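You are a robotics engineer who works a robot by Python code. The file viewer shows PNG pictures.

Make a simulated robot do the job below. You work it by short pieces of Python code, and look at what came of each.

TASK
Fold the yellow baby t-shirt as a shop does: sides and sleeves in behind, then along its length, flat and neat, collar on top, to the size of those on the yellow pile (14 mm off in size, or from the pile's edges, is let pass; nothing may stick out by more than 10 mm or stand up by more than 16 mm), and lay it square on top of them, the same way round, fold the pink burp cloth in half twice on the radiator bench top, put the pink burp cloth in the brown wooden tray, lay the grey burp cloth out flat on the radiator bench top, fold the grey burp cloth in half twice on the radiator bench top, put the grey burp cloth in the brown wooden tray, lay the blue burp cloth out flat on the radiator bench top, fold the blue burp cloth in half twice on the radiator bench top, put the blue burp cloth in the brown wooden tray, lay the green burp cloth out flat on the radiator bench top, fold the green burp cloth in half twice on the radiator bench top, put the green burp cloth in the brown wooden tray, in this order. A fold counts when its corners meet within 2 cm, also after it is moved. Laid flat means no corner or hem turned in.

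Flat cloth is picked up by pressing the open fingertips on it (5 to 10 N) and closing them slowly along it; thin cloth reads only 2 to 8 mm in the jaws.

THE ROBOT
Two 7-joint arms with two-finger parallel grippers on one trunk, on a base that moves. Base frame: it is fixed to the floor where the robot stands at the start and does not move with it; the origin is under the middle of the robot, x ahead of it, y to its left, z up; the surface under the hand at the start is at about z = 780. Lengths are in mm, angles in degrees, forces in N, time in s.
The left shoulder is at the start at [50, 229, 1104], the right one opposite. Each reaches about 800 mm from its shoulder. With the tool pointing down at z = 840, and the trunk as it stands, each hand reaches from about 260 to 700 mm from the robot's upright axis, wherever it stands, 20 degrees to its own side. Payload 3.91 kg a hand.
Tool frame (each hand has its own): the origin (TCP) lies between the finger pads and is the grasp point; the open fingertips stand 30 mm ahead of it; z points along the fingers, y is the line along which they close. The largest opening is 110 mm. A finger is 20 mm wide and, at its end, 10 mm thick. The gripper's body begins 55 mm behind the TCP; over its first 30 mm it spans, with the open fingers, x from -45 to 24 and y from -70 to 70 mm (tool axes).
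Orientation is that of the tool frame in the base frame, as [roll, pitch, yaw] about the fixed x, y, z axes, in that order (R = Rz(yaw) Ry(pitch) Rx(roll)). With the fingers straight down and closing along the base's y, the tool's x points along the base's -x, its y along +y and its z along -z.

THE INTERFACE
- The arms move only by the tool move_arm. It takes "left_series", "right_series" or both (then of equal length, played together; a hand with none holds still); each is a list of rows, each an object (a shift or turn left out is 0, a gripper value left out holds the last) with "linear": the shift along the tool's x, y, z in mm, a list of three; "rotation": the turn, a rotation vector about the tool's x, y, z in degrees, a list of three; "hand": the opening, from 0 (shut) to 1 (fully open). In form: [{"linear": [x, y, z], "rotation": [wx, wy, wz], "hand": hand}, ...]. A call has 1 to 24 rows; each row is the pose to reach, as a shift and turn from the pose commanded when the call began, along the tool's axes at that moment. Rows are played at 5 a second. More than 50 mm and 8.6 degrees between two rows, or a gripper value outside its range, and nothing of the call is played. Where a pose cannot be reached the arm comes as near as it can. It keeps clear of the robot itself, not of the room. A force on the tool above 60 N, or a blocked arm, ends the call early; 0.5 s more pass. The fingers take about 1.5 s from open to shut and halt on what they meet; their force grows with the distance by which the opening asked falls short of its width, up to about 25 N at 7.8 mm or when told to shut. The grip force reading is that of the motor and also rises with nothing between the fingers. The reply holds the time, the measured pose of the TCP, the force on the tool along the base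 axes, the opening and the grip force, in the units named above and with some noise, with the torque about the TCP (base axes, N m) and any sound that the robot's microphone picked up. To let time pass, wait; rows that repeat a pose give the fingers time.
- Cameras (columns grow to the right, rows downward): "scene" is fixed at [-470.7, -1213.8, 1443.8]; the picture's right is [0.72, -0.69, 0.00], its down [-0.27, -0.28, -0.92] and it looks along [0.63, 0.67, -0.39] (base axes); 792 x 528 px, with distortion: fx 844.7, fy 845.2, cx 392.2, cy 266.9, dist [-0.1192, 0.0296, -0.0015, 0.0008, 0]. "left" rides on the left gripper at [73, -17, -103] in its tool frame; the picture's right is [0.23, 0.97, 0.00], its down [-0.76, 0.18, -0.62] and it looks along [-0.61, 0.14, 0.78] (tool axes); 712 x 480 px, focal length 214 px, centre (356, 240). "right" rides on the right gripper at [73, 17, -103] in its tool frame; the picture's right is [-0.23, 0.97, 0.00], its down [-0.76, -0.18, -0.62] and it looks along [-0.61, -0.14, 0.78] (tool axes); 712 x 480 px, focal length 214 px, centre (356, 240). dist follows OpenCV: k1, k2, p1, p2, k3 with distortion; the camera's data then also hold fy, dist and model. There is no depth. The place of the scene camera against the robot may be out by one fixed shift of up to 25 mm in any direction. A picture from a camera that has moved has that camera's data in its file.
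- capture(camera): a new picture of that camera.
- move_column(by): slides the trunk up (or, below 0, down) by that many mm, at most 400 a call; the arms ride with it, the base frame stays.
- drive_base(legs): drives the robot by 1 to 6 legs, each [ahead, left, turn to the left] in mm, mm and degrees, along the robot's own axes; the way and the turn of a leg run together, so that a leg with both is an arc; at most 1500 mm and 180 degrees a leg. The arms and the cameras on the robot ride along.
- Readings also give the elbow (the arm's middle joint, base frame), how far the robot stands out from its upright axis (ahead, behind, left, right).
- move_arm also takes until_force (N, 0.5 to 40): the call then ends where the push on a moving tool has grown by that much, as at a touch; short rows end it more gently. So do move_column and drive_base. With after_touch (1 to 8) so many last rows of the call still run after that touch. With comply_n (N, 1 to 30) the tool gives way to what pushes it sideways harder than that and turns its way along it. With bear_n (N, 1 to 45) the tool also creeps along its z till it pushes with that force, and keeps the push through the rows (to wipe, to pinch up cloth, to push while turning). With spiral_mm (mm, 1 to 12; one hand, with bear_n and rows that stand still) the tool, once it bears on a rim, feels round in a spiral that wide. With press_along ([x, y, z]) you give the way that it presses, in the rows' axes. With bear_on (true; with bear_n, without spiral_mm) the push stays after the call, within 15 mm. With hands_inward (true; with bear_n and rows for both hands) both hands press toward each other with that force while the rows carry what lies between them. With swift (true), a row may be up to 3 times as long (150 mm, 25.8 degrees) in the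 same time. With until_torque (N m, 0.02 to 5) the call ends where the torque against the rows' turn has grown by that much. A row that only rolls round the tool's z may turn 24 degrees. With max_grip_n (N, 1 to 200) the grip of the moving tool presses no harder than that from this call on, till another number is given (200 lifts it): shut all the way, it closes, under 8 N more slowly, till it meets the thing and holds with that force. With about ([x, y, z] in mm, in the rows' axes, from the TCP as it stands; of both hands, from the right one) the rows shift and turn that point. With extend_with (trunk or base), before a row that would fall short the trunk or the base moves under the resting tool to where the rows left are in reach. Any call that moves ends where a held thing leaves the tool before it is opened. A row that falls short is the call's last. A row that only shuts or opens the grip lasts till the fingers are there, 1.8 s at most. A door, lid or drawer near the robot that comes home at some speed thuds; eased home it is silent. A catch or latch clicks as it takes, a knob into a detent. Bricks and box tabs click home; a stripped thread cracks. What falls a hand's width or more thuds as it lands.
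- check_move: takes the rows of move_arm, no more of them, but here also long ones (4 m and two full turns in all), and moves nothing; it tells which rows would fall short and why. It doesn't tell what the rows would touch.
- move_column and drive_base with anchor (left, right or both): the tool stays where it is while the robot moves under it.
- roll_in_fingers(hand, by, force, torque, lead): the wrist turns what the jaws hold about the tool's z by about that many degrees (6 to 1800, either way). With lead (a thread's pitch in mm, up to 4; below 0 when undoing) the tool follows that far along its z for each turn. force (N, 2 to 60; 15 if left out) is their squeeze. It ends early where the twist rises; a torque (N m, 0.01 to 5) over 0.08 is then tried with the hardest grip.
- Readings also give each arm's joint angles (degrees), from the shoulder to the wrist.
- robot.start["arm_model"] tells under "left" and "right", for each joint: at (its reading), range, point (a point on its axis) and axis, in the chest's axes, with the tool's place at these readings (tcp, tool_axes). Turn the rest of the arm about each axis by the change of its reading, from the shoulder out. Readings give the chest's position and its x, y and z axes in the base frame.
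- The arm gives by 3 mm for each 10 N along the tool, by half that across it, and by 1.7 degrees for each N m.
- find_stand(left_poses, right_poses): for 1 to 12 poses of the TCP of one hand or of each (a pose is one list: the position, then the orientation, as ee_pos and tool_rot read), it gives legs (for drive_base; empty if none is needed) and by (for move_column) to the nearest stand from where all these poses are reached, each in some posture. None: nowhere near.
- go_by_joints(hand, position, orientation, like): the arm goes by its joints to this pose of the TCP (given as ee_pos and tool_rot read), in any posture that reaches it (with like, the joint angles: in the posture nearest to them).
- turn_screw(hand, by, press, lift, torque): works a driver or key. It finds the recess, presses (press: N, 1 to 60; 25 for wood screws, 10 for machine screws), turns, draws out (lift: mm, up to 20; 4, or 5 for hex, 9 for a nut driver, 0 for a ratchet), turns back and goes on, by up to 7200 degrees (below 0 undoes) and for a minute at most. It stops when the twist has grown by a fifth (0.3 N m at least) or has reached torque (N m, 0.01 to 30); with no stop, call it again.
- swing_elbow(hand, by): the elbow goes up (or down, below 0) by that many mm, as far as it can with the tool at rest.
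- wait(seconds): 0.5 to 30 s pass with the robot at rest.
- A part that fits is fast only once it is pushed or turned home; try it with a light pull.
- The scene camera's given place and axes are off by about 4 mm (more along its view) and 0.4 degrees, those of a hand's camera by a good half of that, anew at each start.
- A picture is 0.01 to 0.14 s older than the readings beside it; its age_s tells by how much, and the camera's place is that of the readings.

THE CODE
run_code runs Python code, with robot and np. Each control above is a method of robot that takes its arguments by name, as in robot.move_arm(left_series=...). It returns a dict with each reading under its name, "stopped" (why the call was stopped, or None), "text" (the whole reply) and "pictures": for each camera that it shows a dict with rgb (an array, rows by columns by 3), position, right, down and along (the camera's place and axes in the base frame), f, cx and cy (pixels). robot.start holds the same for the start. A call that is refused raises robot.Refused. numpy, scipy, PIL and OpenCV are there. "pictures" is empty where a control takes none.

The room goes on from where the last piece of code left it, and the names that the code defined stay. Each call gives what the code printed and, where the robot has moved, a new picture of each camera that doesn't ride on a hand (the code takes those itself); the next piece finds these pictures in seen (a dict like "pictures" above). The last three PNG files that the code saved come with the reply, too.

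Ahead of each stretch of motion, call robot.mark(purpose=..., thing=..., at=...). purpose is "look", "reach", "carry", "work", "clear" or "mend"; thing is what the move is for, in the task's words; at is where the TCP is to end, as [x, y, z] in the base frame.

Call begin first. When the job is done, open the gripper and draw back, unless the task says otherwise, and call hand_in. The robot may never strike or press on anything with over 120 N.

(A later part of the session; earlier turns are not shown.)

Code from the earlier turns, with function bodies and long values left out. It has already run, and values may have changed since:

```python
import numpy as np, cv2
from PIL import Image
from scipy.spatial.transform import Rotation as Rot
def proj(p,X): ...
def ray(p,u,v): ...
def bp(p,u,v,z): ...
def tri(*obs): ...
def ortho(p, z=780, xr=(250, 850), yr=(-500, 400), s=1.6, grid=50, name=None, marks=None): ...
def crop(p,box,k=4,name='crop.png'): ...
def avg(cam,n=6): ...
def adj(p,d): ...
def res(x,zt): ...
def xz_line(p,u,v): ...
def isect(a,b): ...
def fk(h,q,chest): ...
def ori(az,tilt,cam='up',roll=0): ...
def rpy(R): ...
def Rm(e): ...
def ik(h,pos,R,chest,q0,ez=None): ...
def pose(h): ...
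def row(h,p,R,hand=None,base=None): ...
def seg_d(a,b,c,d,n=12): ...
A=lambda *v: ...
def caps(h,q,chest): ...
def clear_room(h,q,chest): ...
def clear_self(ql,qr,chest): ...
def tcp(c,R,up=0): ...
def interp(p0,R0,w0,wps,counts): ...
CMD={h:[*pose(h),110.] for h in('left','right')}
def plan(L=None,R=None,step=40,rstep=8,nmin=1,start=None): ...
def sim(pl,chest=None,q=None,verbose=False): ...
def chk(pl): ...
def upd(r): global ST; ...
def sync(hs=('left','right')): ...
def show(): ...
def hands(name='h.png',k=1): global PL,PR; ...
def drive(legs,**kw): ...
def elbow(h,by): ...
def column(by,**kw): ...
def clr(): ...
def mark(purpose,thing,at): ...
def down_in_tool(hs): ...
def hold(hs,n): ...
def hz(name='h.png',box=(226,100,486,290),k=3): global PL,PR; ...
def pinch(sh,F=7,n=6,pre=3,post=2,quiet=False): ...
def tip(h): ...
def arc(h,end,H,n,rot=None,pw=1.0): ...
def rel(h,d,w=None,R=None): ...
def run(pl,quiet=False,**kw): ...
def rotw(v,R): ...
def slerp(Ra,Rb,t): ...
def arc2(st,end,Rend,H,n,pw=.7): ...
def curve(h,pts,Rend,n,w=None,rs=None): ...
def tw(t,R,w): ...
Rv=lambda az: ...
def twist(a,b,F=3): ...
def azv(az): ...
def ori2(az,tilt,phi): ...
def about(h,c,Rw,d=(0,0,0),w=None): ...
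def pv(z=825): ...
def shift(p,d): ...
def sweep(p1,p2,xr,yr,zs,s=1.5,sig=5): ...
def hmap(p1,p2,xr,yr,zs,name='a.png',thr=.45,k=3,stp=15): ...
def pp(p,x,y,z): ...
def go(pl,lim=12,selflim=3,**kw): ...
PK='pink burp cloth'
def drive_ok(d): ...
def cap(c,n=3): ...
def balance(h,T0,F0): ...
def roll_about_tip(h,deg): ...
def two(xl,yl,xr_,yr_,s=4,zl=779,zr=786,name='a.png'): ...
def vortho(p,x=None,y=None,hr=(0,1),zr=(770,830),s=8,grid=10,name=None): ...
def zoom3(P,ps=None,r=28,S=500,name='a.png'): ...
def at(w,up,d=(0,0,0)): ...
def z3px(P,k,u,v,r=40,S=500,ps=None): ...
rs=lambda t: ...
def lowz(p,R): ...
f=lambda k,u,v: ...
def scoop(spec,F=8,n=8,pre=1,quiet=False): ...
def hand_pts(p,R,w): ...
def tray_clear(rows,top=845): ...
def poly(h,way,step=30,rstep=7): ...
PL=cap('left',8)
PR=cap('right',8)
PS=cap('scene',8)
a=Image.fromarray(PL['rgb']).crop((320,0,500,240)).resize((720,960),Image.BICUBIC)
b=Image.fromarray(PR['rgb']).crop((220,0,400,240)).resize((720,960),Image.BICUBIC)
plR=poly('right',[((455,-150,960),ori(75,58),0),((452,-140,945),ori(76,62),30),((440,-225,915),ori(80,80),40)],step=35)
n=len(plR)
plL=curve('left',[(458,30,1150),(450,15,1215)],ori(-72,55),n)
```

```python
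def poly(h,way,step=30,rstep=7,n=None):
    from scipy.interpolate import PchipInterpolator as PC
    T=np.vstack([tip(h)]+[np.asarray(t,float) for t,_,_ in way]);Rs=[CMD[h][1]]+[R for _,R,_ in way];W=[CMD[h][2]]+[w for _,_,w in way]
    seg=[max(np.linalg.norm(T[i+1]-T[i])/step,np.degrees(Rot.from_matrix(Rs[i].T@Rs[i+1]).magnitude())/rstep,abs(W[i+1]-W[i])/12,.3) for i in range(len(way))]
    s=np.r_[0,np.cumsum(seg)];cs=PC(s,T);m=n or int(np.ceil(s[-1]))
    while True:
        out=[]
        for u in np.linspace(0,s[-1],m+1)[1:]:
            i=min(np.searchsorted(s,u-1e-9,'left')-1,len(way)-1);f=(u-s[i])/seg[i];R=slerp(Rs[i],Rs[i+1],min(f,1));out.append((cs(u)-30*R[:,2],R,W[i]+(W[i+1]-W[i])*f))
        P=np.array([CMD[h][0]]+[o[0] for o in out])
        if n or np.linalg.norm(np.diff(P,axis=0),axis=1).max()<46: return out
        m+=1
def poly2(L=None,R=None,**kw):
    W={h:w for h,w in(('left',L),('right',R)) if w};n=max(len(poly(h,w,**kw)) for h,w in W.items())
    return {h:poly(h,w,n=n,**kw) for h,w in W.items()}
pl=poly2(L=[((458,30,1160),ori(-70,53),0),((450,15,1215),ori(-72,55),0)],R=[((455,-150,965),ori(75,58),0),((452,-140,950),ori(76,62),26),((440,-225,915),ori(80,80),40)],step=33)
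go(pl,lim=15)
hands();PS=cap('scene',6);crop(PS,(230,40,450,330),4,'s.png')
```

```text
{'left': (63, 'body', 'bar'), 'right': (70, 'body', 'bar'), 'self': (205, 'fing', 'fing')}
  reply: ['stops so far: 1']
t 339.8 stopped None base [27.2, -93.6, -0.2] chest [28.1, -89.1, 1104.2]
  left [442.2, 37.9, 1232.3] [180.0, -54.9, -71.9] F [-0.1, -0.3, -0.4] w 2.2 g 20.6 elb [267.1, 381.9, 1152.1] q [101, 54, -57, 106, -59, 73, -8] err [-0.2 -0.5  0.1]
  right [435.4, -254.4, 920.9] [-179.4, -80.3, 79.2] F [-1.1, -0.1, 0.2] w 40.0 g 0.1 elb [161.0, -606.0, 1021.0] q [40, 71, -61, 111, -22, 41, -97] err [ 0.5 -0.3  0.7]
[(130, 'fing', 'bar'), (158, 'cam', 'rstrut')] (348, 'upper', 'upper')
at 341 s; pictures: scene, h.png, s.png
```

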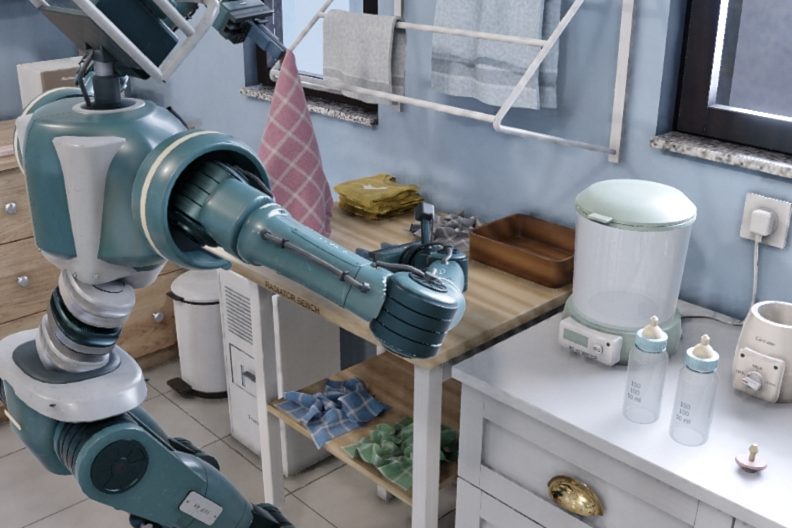

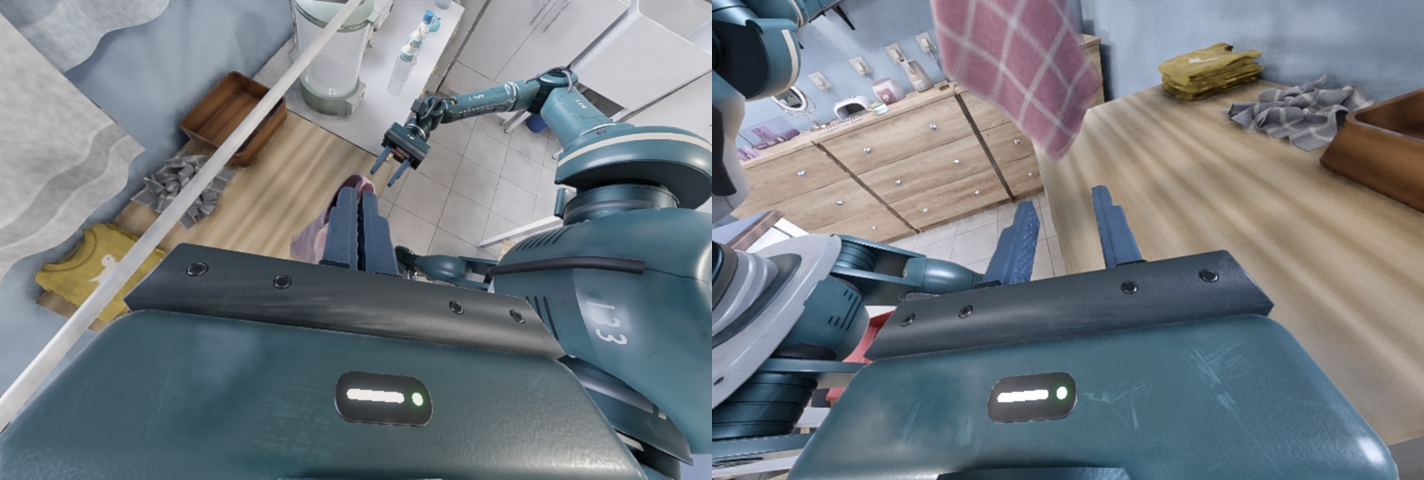

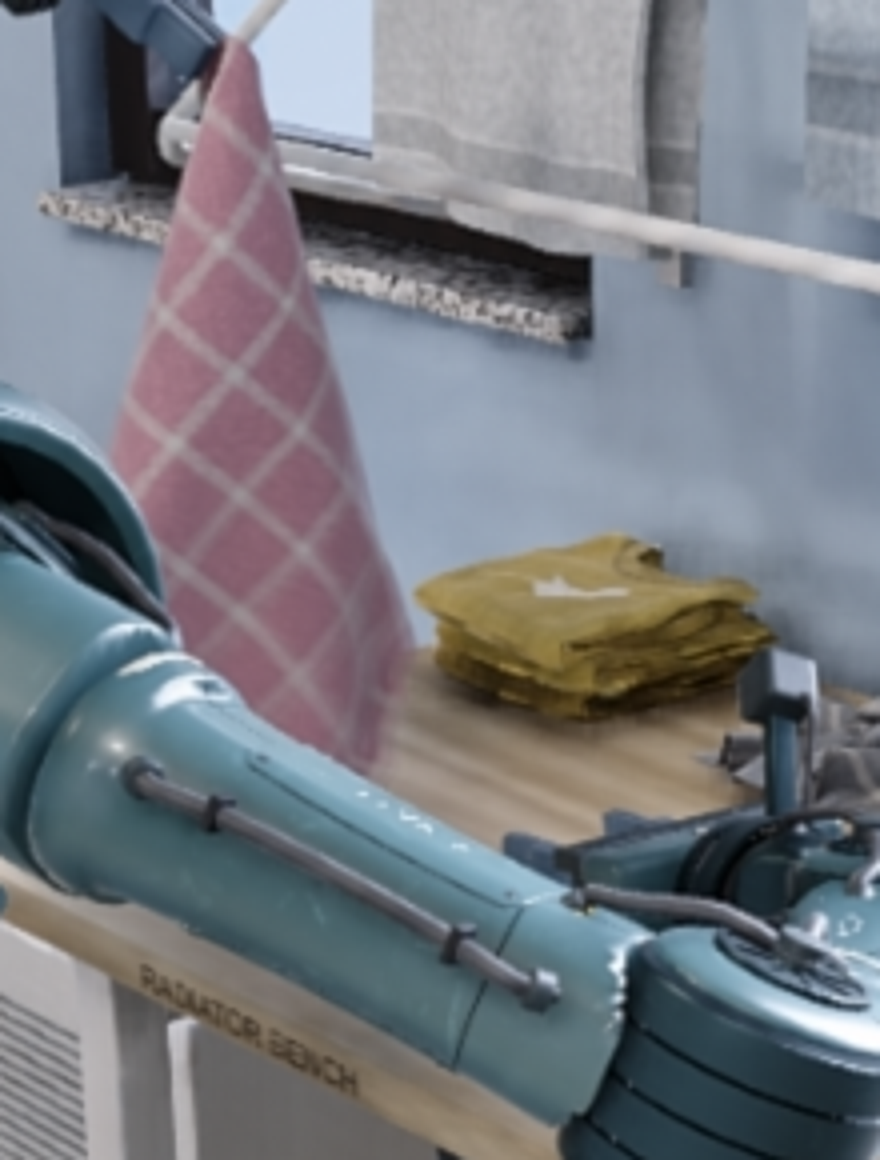

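```python
import time;time.sleep(2.5)
PL=cap('left',6);PR=cap('right',6);PS=cap('scene',6)
a=np.array(Image.fromarray(PL['rgb']).crop((270,150,430,290)).resize((800,700),Image.BICUBIC));b=np.array(Image.fromarray(PR['rgb']).crop((200,0,420,192)).resize((800,700),Image.BICUBIC))
Image.fromarray(np.hstack([a,b])).save('a.png');crop(PS,(230,40,400,290),4,'s.png')
```

```text
at 345 s; pictures: a.png, s.png
```

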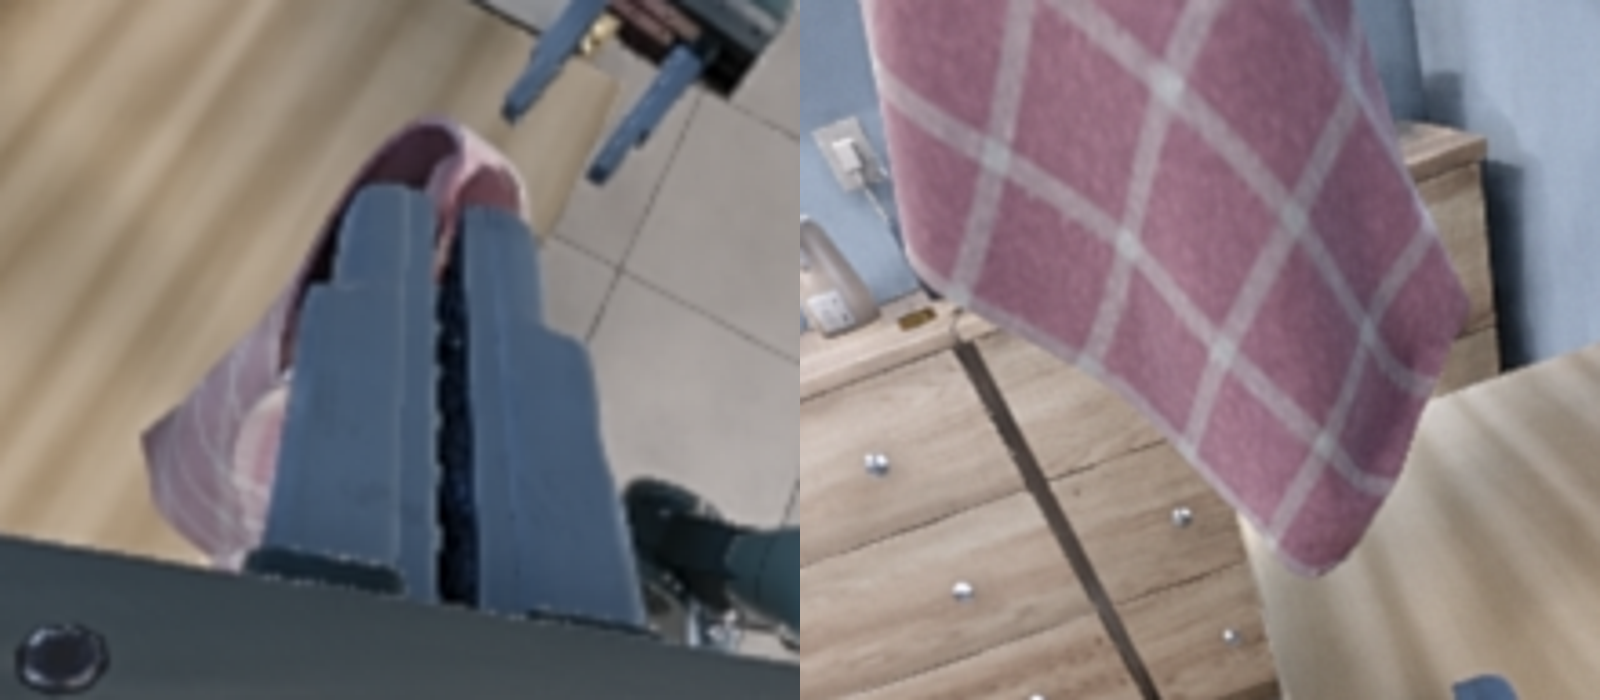

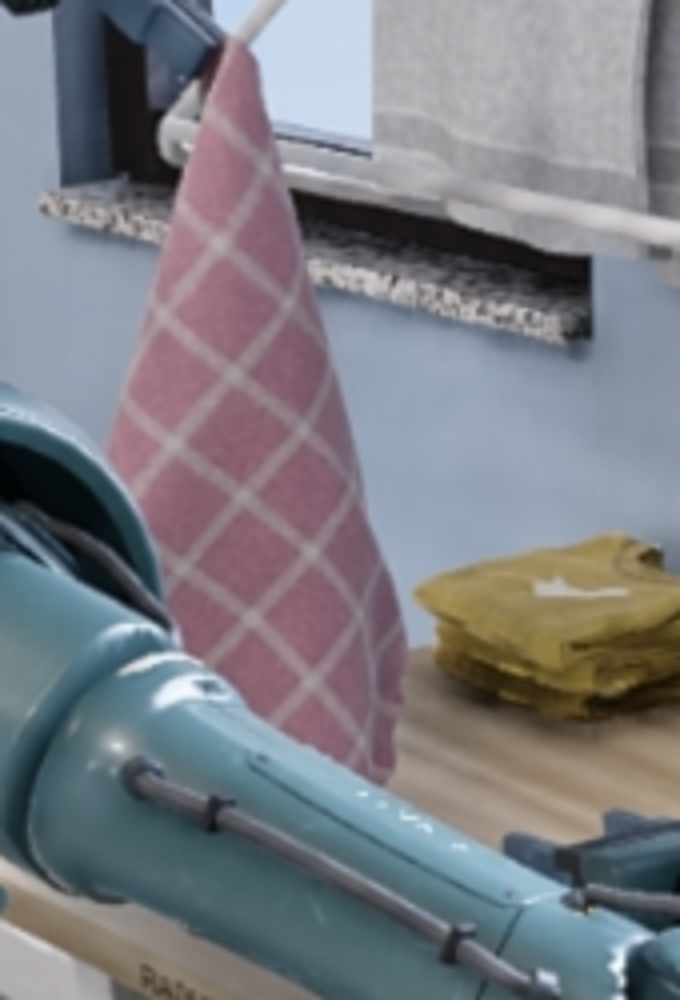

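```python
f=lambda u,v:(PR,200+(u-800)*220/800,v*192/700)
print(tri(f(1315,577),(PS,230+380/4,40+783/4)),tri(f(1468,300),(PS,230+408/4,40+630/4)),tri(f(1468,300),(PL,270+140/5,150+435/5)))
print(tri(f(1323,442),(PS,230+315/4,40+683/4)))
zoom3((480,10,830),r=50,ps=(PR,PS),S=600,name='a.png')
```

```text
(array([447. , -93.2, 895.3]), [7.1, 7.1]) (array([535.2,  -4.5, 931.2]), [4.0, 4.0]) (array([532.6,  -5.9, 927.4]), [1.1, 1.1])
(array([468.9, -17. , 913.8]), [12.3, 12.3])
at 345 s; pictures: a.png
```

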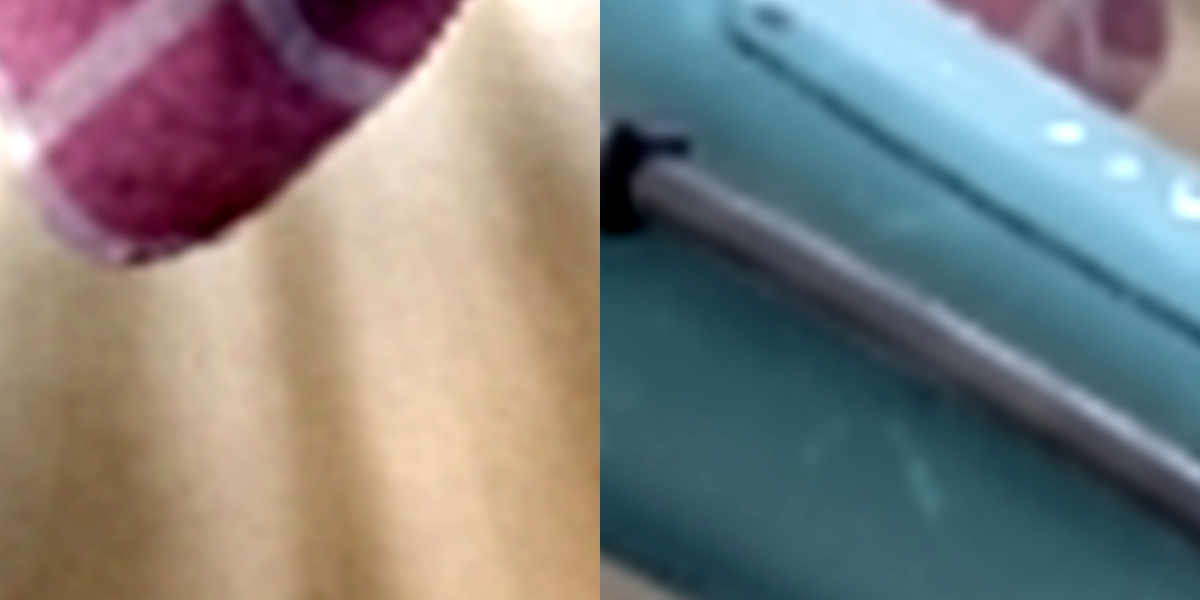

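```python
o,d=ray(PR,*f(1315,577)[1:]);ap=tip('left')+A(-2,7,9)
for t in range(300,420,15):
    P=o+d*t;print(P.round(),round(np.linalg.norm(P-ap)))
# check lines: rays of neighbouring crossings, 42 mm apart
pts={'c11':(1323,442),'c12':(1222,352),'c13':(1127,245),'c21':(1372,332),'c22':(1295,215)}
for k,uv in pts.items():
    o,d=ray(PR,*f(*uv)[1:]);print(k,[(o+d*(y-o[1])/d[1]).round().tolist() for y in(-60,-40,-20)],[proj(PS,o+d*(y-o[1])/d[1]).round(1).tolist() for y in(-60,-40,-20)])
```

```text
[448. -75. 879.] 359
[448. -62. 872.] 362
[449. -48. 866.] 365
[449. -35. 859.] 369
[449. -21. 852.] 374
[450.  -8. 846.] 379
[450.   6. 839.] 385
[451.  19. 833.] 391
c11 [[464.0, -60.0, 915.0], [465.0, -40.0, 909.0], [467.0, -20.0, 902.0]] [[321.5, 222.7], [315.7, 223.1], [309.9, 223.6]]
c12 [[440.0, -60.0, 949.0], [440.0, -40.0, 944.0], [441.0, -20.0, 940.0]] [[311.2, 208.6], [304.6, 208.2], [298.1, 207.8]]
c13 [[424.0, -60.0, 979.0], [423.0, -40.0, 977.0], [422.0, -20.0, 975.0]] [[303.6, 194.5], [296.5, 193.2], [289.5, 192.0]]
c21 [[487.0, -60.0, 941.0], [490.0, -40.0, 936.0], [494.0, -20.0, 931.0]] [[330.8, 207.0], [325.5, 206.5], [320.3, 206.0]]
c22 [[472.0, -60.0, 974.0], [474.0, -40.0, 971.0], [476.0, -20.0, 969.0]] [[324.0, 191.9], [318.3, 190.6], [312.6, 189.2]]
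at 345 s; pictures: none, as the robot has not moved
```

```python
RR=ori(86,72);P1=PR
mark('mend',PK,A(454,-60,880)-30*RR[:,2])
go({'right':poly('right',[((452,-112,893),RR,68)],step=30)})
hands();crop(PR,(230,60,480,280),5,'a.png')
```

```text
{'right': (149, 'cam', 'bar'), 'self': (275, 'fing', 'cam')}
  reply: ['stops so far: 1']
t 346.1 stopped None base [27.2, -93.6, -0.2] chest [27.9, -89.3, 1104.8]
  left [442.2, 38.0, 1232.2] [-179.9, -54.9, -71.9] F [0.2, -0.1, -0.5] w 2.2 g 20.4 elb [266.0, 381.9, 1152.0] q [101, 54, -57, 106, -59, 73, -9] err [-0.2 -0.4 -0. ]
  right [449.9, -140.4, 902.2] [179.7, -71.8, 86.5] F [-0.8, -0.4, -0.2] w 68.5 g 0.1 elb [253.1, -554.2, 1003.8] q [59, 53, -78, 109, -46, 32, -73] err [-0.1  0.1 -0.1]
[(129, 'fing', 'bar'), (149, 'cam', 'bar')] (274, 'fing', 'cam')
at 346 s; pictures: scene, h.png, a.png
```

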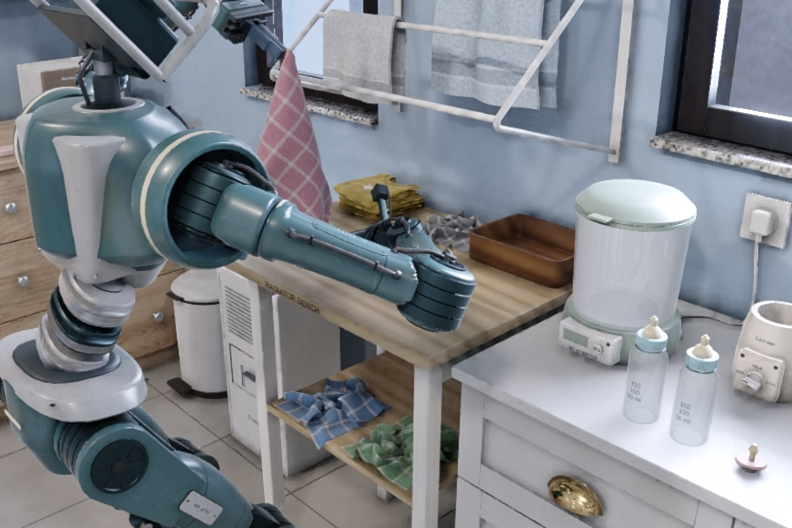

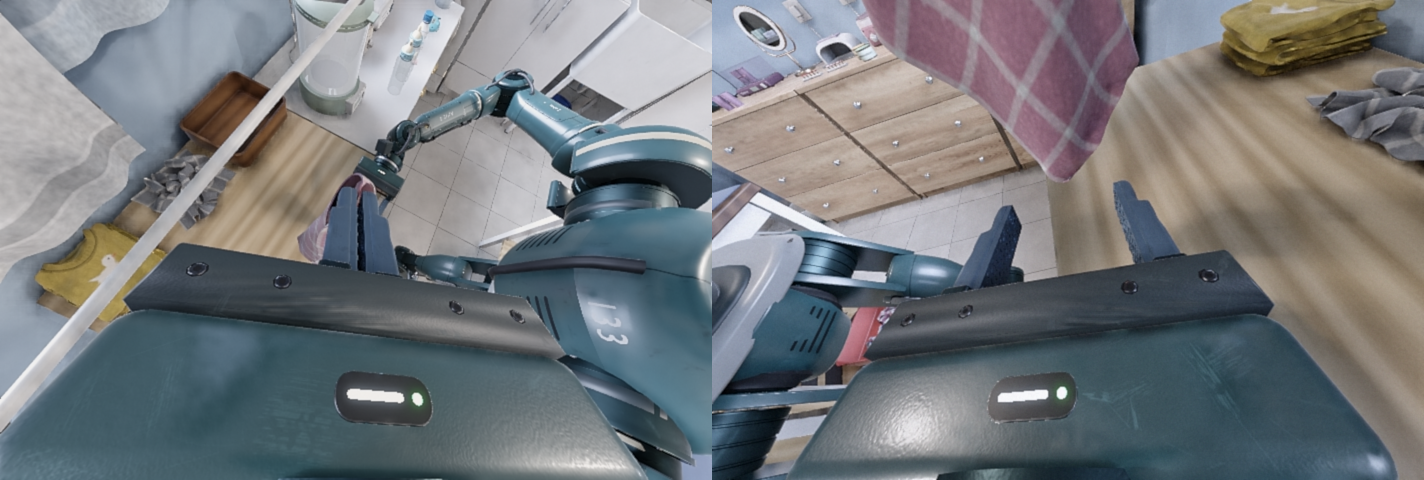

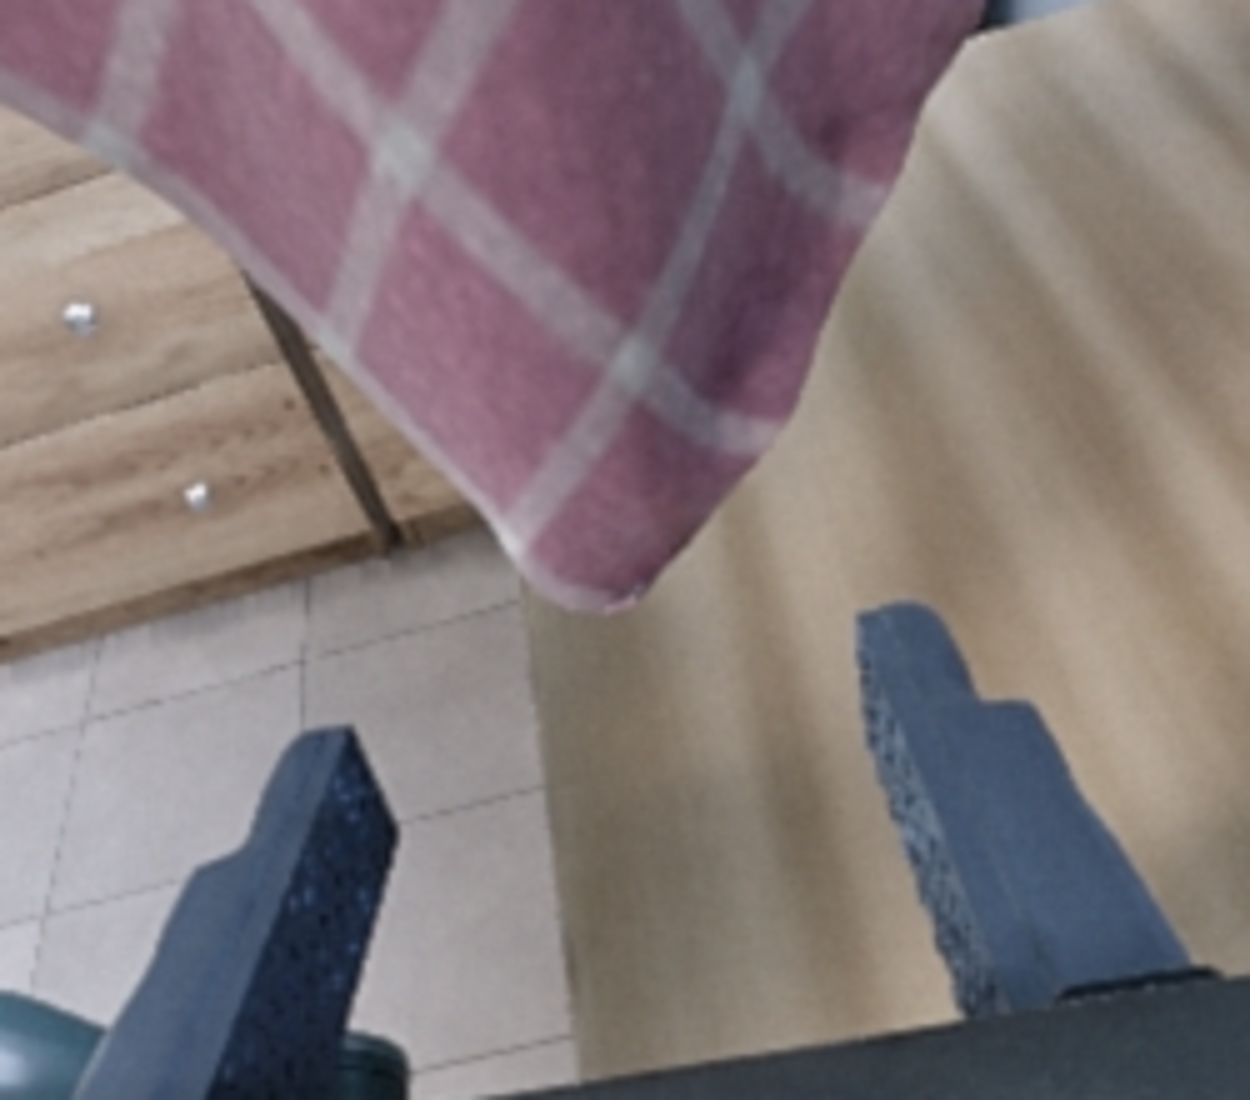

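```python
g=lambda u,v:(PR,230+u/5,60+v/5);f=lambda u,v:(P1,200+(u-800)*220/800,v*192/700)
print('tip',tri(f(1315,577),g(605,612)));print('c11',tri(f(1323,442),g(632,368)));print('c12',tri(f(1222,352),g(403,160)));print('hemL',tri(f(1275,540),g(520,545)));print('hemR',tri(f(1390,487),g(778,432)))
```

```text
tip (array([450.2, -59.7, 870.3]), [2.1, 2.1])
c11 (array([465.2, -61.6, 915.1]), [1.7, 1.7])
c12 (array([441.6, -45.2, 944.2]), [1.6, 1.6])
hemL (array([439.5, -56.2, 886.7]), [1.6, 1.6])
hemR (array([486.8, -50.1, 889.9]), [2.2, 2.2])
at 346 s; pictures: none, as the robot has not moved
```

```python
mark('mend',PK,A(458,-44,879)-30*RR[:,2])
go({'right':poly('right',[((458,-44,879),RR,64)],step=25)},quiet=True)
run(plan(R=[rel('right',(-3,0,0),w=0)],nmin=6));hands();crop(PR,(230,60,480,280),4,'a.png')
```

```text
{'right': (151, 'cam', 'bar'), 'self': (240, 'fing', 'cam')}
  reply: ['stops so far: 1']
  reply: ['stops so far: 1']
t 350.3 stopped None base [27.2, -93.6, -0.2] chest [27.9, -89.3, 1103.8]
  left [442.3, 38.2, 1232.1] [-180.0, -54.9, -71.9] F [0.1, -0.2, -0.2] w 2.2 g 20.5 elb [266.9, 381.9, 1151.9] q [101, 54, -56, 106, -59, 73, -8] err [-0.1 -0.2 -0.1]
  right [452.4, -72.3, 888.3] [-179.8, -72.1, 86.1] F [-0.9, -0.4, -0.1] w 3.0 g 9.6 elb [295.0, -512.2, 995.0] q [63, 42, -85, 106, -51, 24, -67] err [-0.6  0.2  0. ]
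[(130, 'fing', 'bar'), (157, 'cam', 'bar')] (240, 'fing', 'cam')
at 351 s; pictures: scene, h.png, a.png
```

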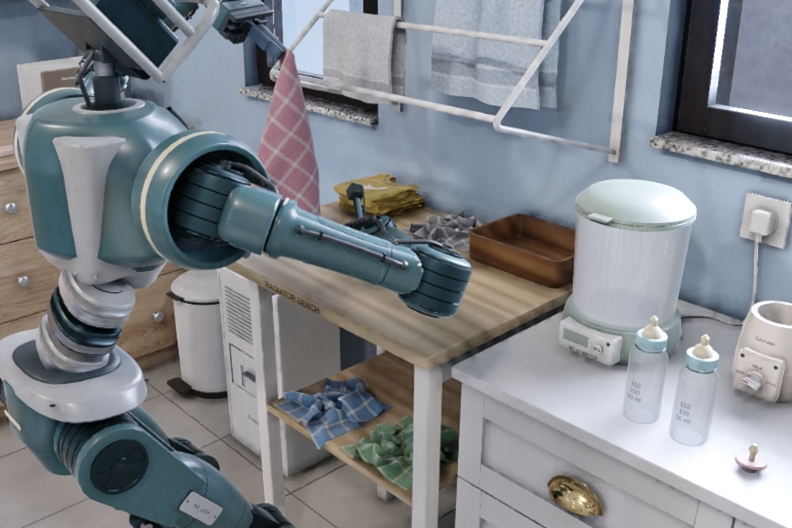

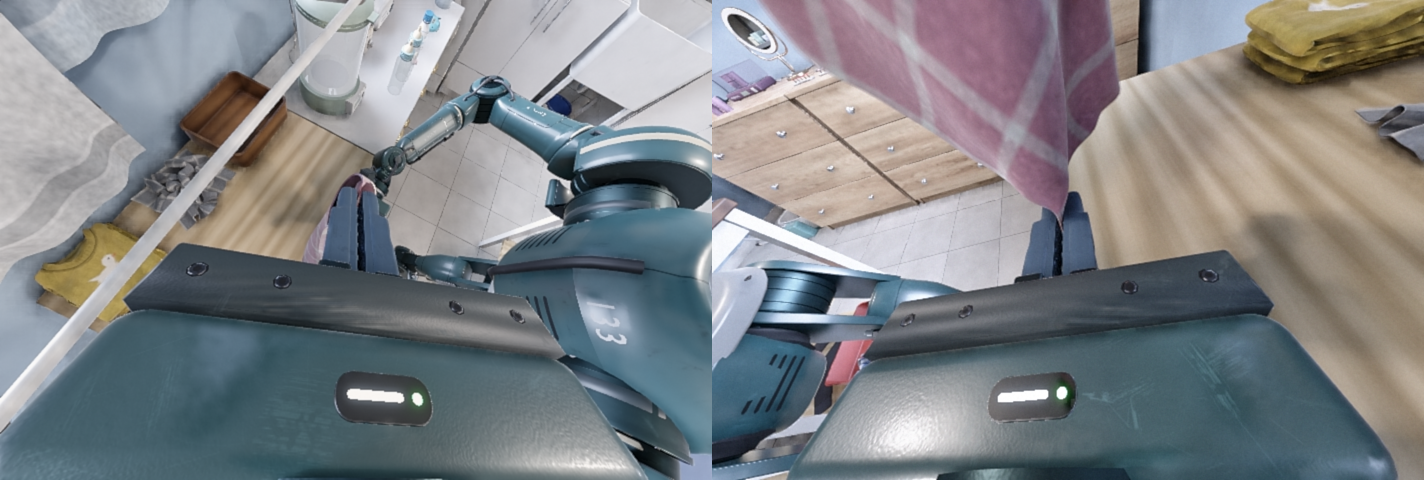

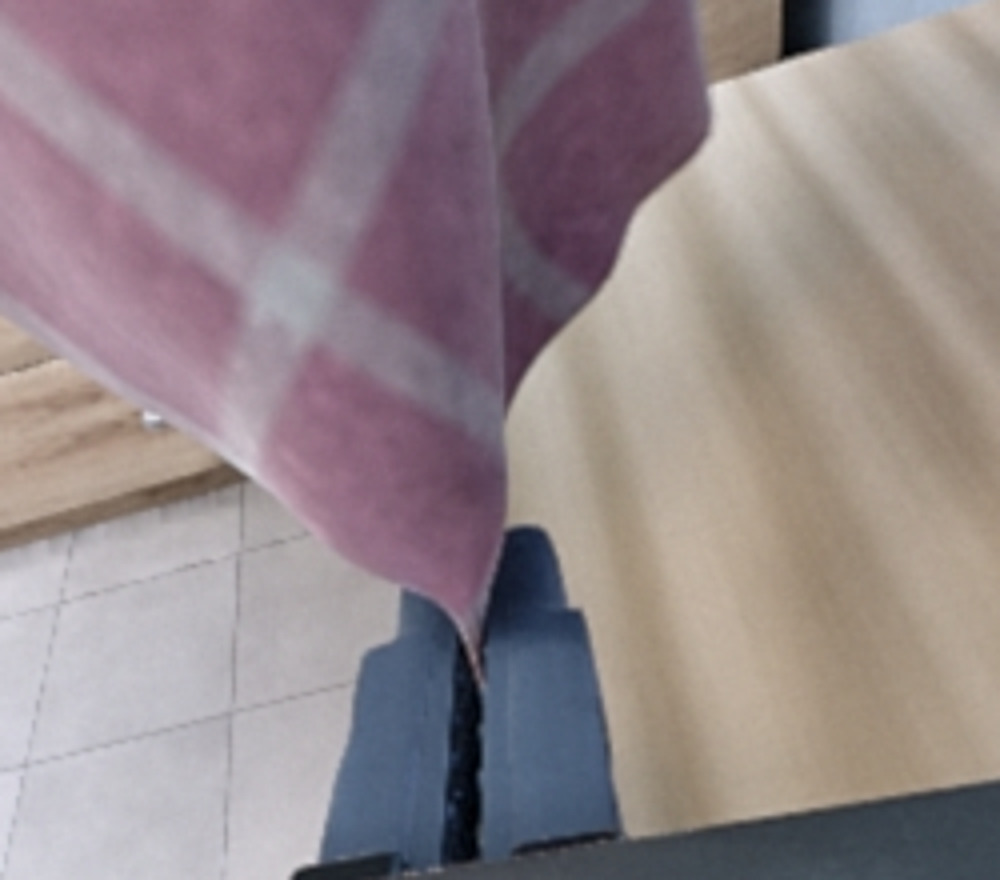

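```python
mark('mend',PK,[660,-225,835])
pl=poly2(L=[((425,75,1130),ori(-70,52),0),((388,130,985),ori(-70,48),0)],R=[((425,-150,925),ori(80,62),0),((392,-215,990),ori(74,50),0)],step=30)
d=[np.linalg.norm((a[0]+30*a[1][:,2])-(b[0]+30*b[1][:,2])) for a,b in zip(pl['left'],pl['right'])];print(np.round(d))
go(pl,lim=15,quiet=True)
pl=poly2(L=[((460,132,945),ori(-70,48),0),((560,135,865),ori(-68,46),0),((665,137,812),ori(-65,42),0)],R=[((464,-217,950),ori(74,50),0),((564,-220,870),ori(70,46),0),((669,-222,818),ori(65,42),0)],step=30)
go(pl,lim=15)
hands();PS=cap('scene',6);crop(PS,(230,180,520,340),5,'s.png');two((400,720),(-260,170),(400,720),(-260,170),s=1.7)
```

```text
[323. 310. 301. 296. 296. 302. 312. 326. 345.]
{'left': (112, 'body', 'bar'), 'right': (146, 'cam', 'bar'), 'self': (242, 'fing', 'cam')}
  reply: ['stops so far: 1']
{'left': (83, 'wrist', 'lstrut'), 'right': (66, 'wrist', 'steril'), 'self': (317, 'fing', 'fing')}
  reply: ['stops so far: 1']
t 357.8 stopped None base [27.2, -93.6, -0.2] chest [27.9, -89.2, 1104.1]
  left [655.5, 154.7, 834.2] [179.9, -41.8, -65.0] F [-0.1, -1.5, 0.2] w 2.2 g 20.9 elb [309.9, 326.9, 1020.0] q [69, 41, -74, 57, -67, 59, -63] err [-1.  -0.5 -0.1]
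  right [660.6, -239.0, 840.0] [179.9, -42.1, 65.2] F [-0.3, 0.6, -0.7] w 3.0 g 10.2 elb [341.1, -475.0, 1052.0] q [79, 34, -95, 62, -59, 46, -54] err [ 0.1  1.2 -0.3]
[(87, 'wrist', 'lstrut'), (66, 'wrist', 'steril')] (326, 'fing', 'fing')
cams [664. 177. 959.] [ 672. -261.  965.] tips [665. 137. 812.] [ 669. -222.  818.]
at 358 s; pictures: scene, h.png, s.png, a.png
```

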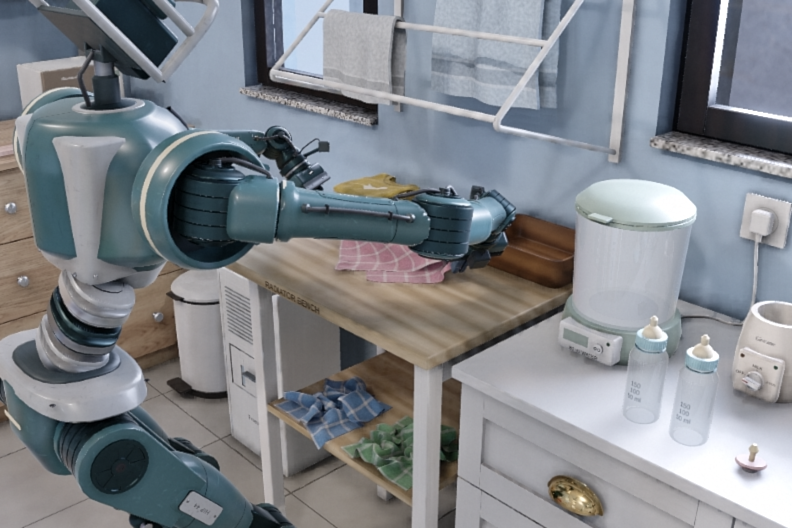

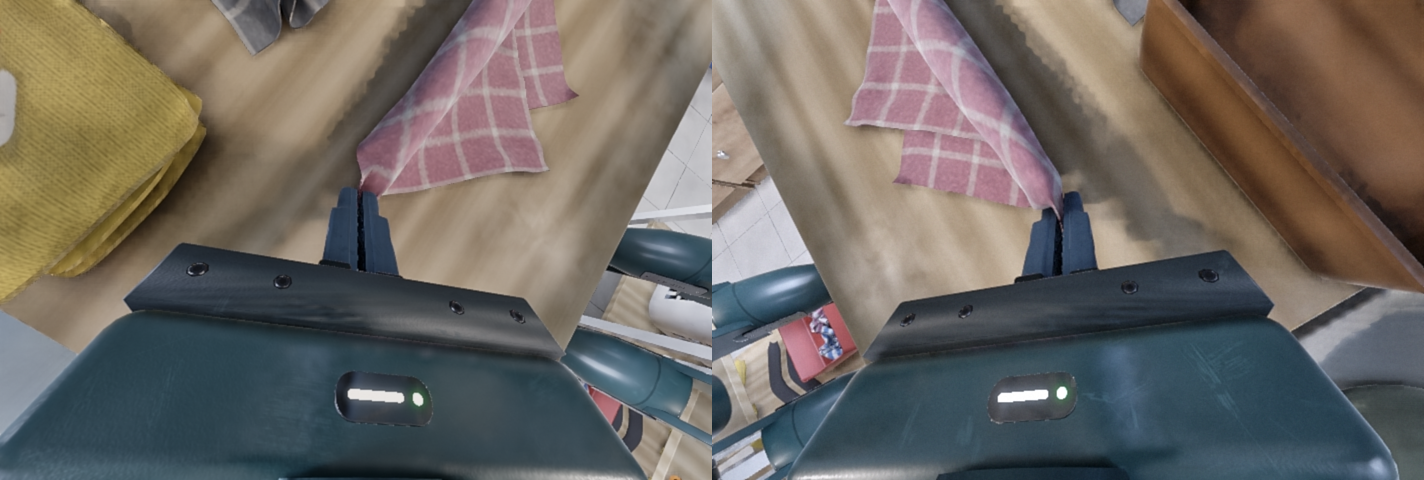

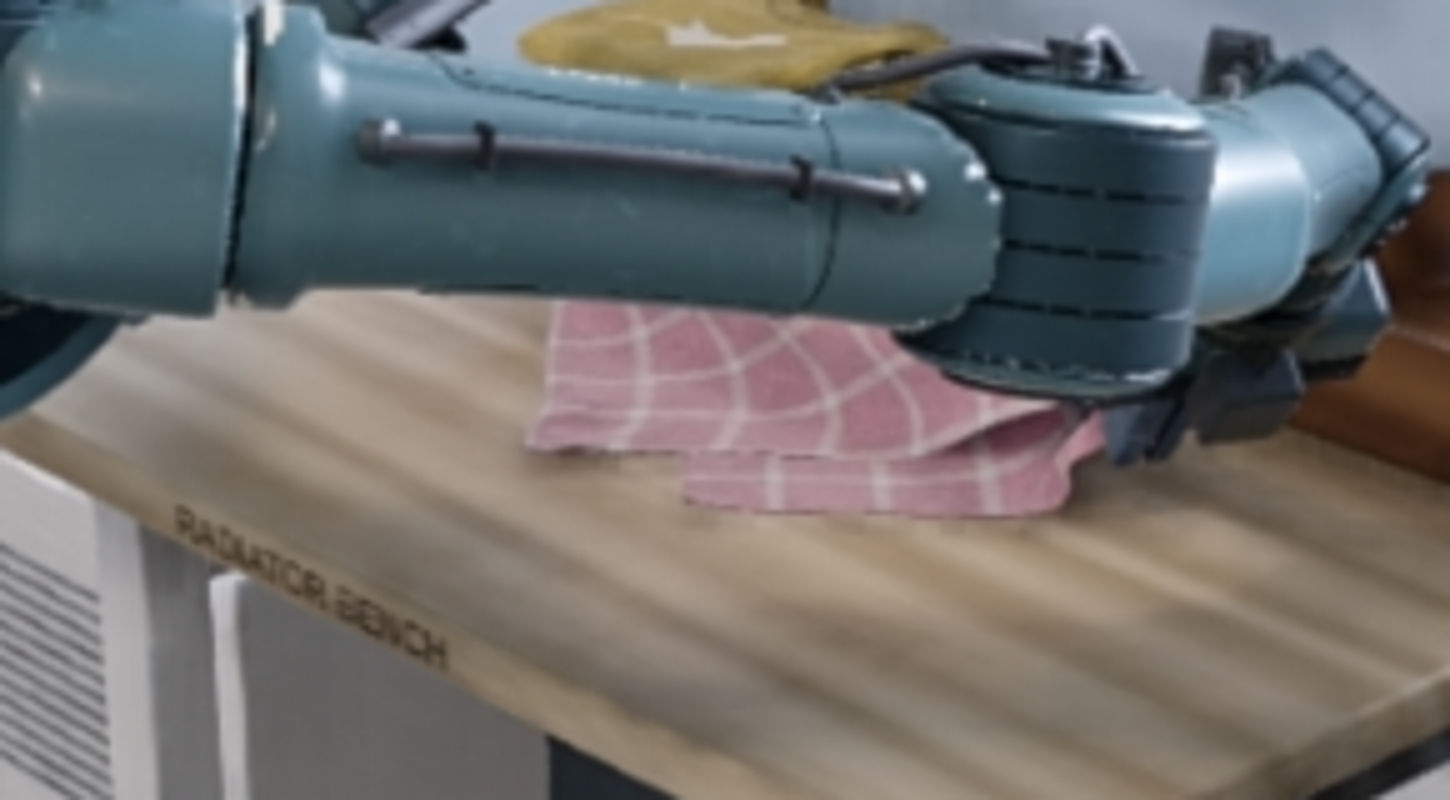

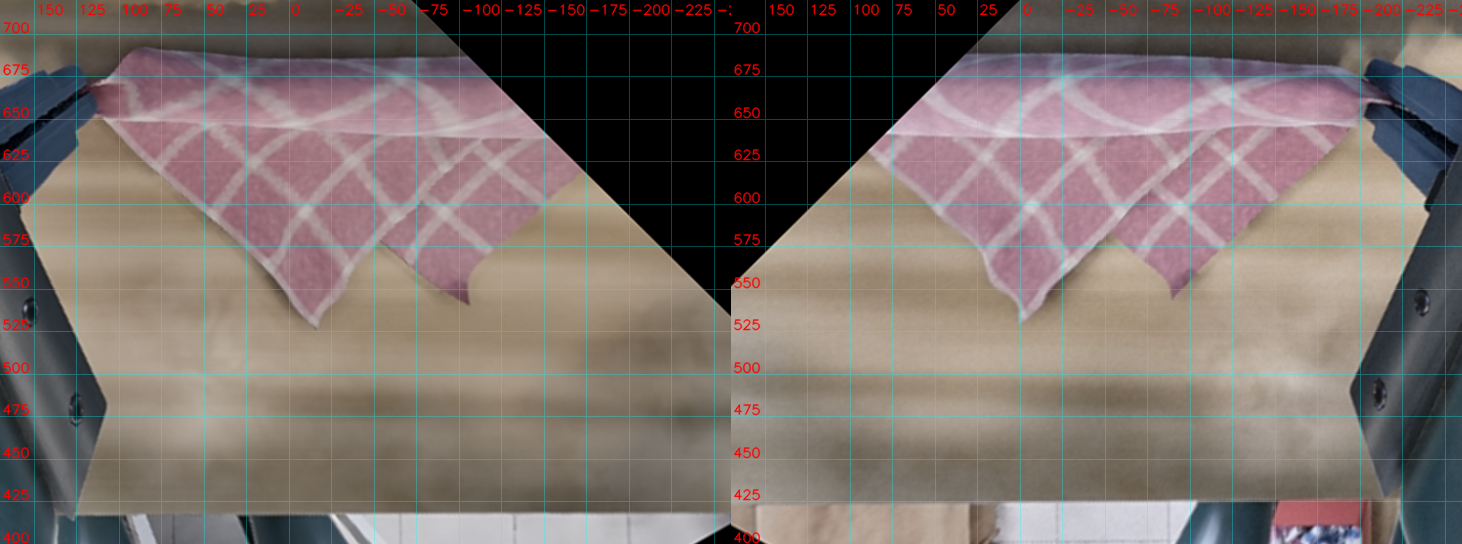

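```python
print(tri(pp(PL,541,-106,779),pp(PR,544,-90,786)))
RR=ori2(90,12,-2)
mark('mend',PK,tcp((555,-100),RR,0))
go({'right':poly('right',[((669,-216,812),ori(65,42),0),((668,-220,816),ori(65,42),22),((620,-175,850),ori(76,28),28),(tcp((556,-101),RR,34)+30*RR[:,2],RR,28)],step=30)})
hands();two((510,620),(-150,-40),(510,620),(-150,-40),s=6,zl=783,zr=792)
```

```text
(array([546.4, -92.4, 788.1]), [0.7, 0.7])
{'right': (30, 'fore', 'bar'), 'self': (189, 'body', 'cam')}
  reply: ['stops so far: 1']
t 360.1 stopped None base [27.2, -93.6, -0.2] chest [27.9, -89.4, 1104.3]
  left [655.4, 154.8, 834.5] [-180.0, -41.7, -65.0] F [0.1, -0.4, 0.0] w 2.2 g 20.5 elb [309.8, 328.0, 1020.1] q [69, 41, -74, 57, -67, 59, -63] err [-1.1 -0.4  0.2]
  right [554.4, -98.7, 845.9] [178.0, -12.1, 90.4] F [0.2, -0.2, -0.1] w 27.5 g 0.1 elb [383.0, -374.3, 1121.1] q [94, 14, -111, 75, -75, 61, -33] err [-0.5  0.7 -0.1]
[(86, 'wrist', 'lstrut'), (55, 'wrist', 'bar')] (188, 'body', 'cam')
cams [664. 177. 960.] [570. -49. 962.] tips [665. 137. 812.] [555.9 -93.2 816.7]
at 360 s; pictures: scene, h.png, a.png
```

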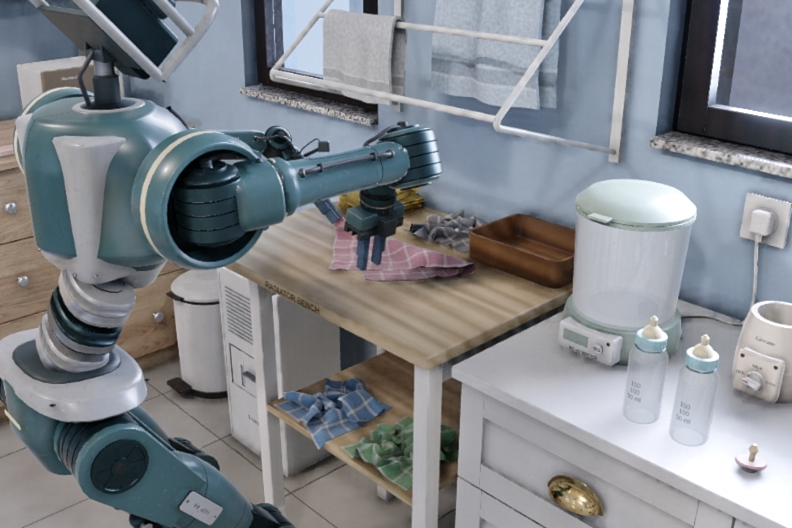

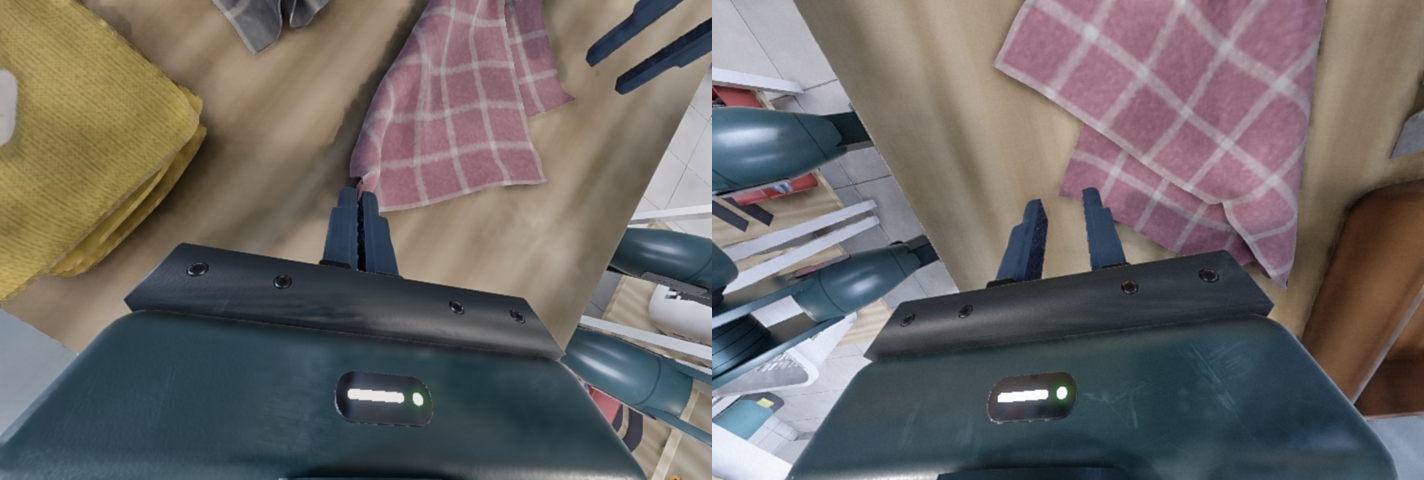

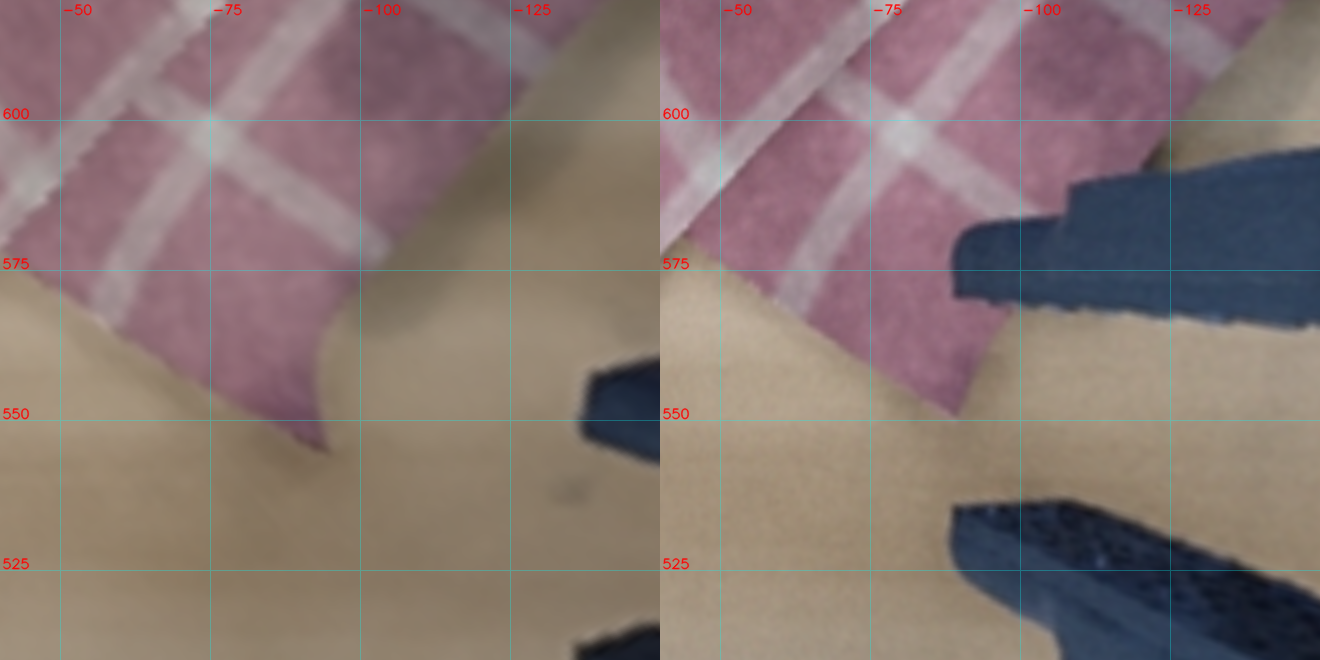

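```python
import inspect
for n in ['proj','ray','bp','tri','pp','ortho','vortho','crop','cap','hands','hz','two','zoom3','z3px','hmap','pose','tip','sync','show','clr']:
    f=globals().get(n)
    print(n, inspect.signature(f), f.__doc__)
show();clr()
hands()
S=cap('scene',2)
crop(S,(250,100,650,400),3,'s.png')
```

```text
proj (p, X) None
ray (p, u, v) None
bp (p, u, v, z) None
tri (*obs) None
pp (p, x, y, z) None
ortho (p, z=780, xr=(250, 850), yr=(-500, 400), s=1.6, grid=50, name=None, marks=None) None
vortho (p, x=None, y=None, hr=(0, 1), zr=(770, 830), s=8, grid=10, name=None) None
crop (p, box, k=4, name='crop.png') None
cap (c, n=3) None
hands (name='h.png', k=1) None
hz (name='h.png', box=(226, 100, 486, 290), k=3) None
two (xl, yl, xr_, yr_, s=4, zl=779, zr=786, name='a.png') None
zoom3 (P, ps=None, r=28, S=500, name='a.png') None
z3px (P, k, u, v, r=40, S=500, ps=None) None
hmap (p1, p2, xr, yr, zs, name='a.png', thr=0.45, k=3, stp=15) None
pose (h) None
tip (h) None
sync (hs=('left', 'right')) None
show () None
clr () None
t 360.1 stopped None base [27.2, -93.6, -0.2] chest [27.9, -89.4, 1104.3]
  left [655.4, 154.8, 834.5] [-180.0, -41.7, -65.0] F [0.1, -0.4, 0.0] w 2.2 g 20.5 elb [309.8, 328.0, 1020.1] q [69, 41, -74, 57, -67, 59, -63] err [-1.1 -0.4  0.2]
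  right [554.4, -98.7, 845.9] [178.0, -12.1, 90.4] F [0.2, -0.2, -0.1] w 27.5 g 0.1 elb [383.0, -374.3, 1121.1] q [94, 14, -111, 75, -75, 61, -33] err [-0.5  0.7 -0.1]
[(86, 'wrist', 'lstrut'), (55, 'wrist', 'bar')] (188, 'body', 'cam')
at 360 s; pictures: h.png, s.png
```

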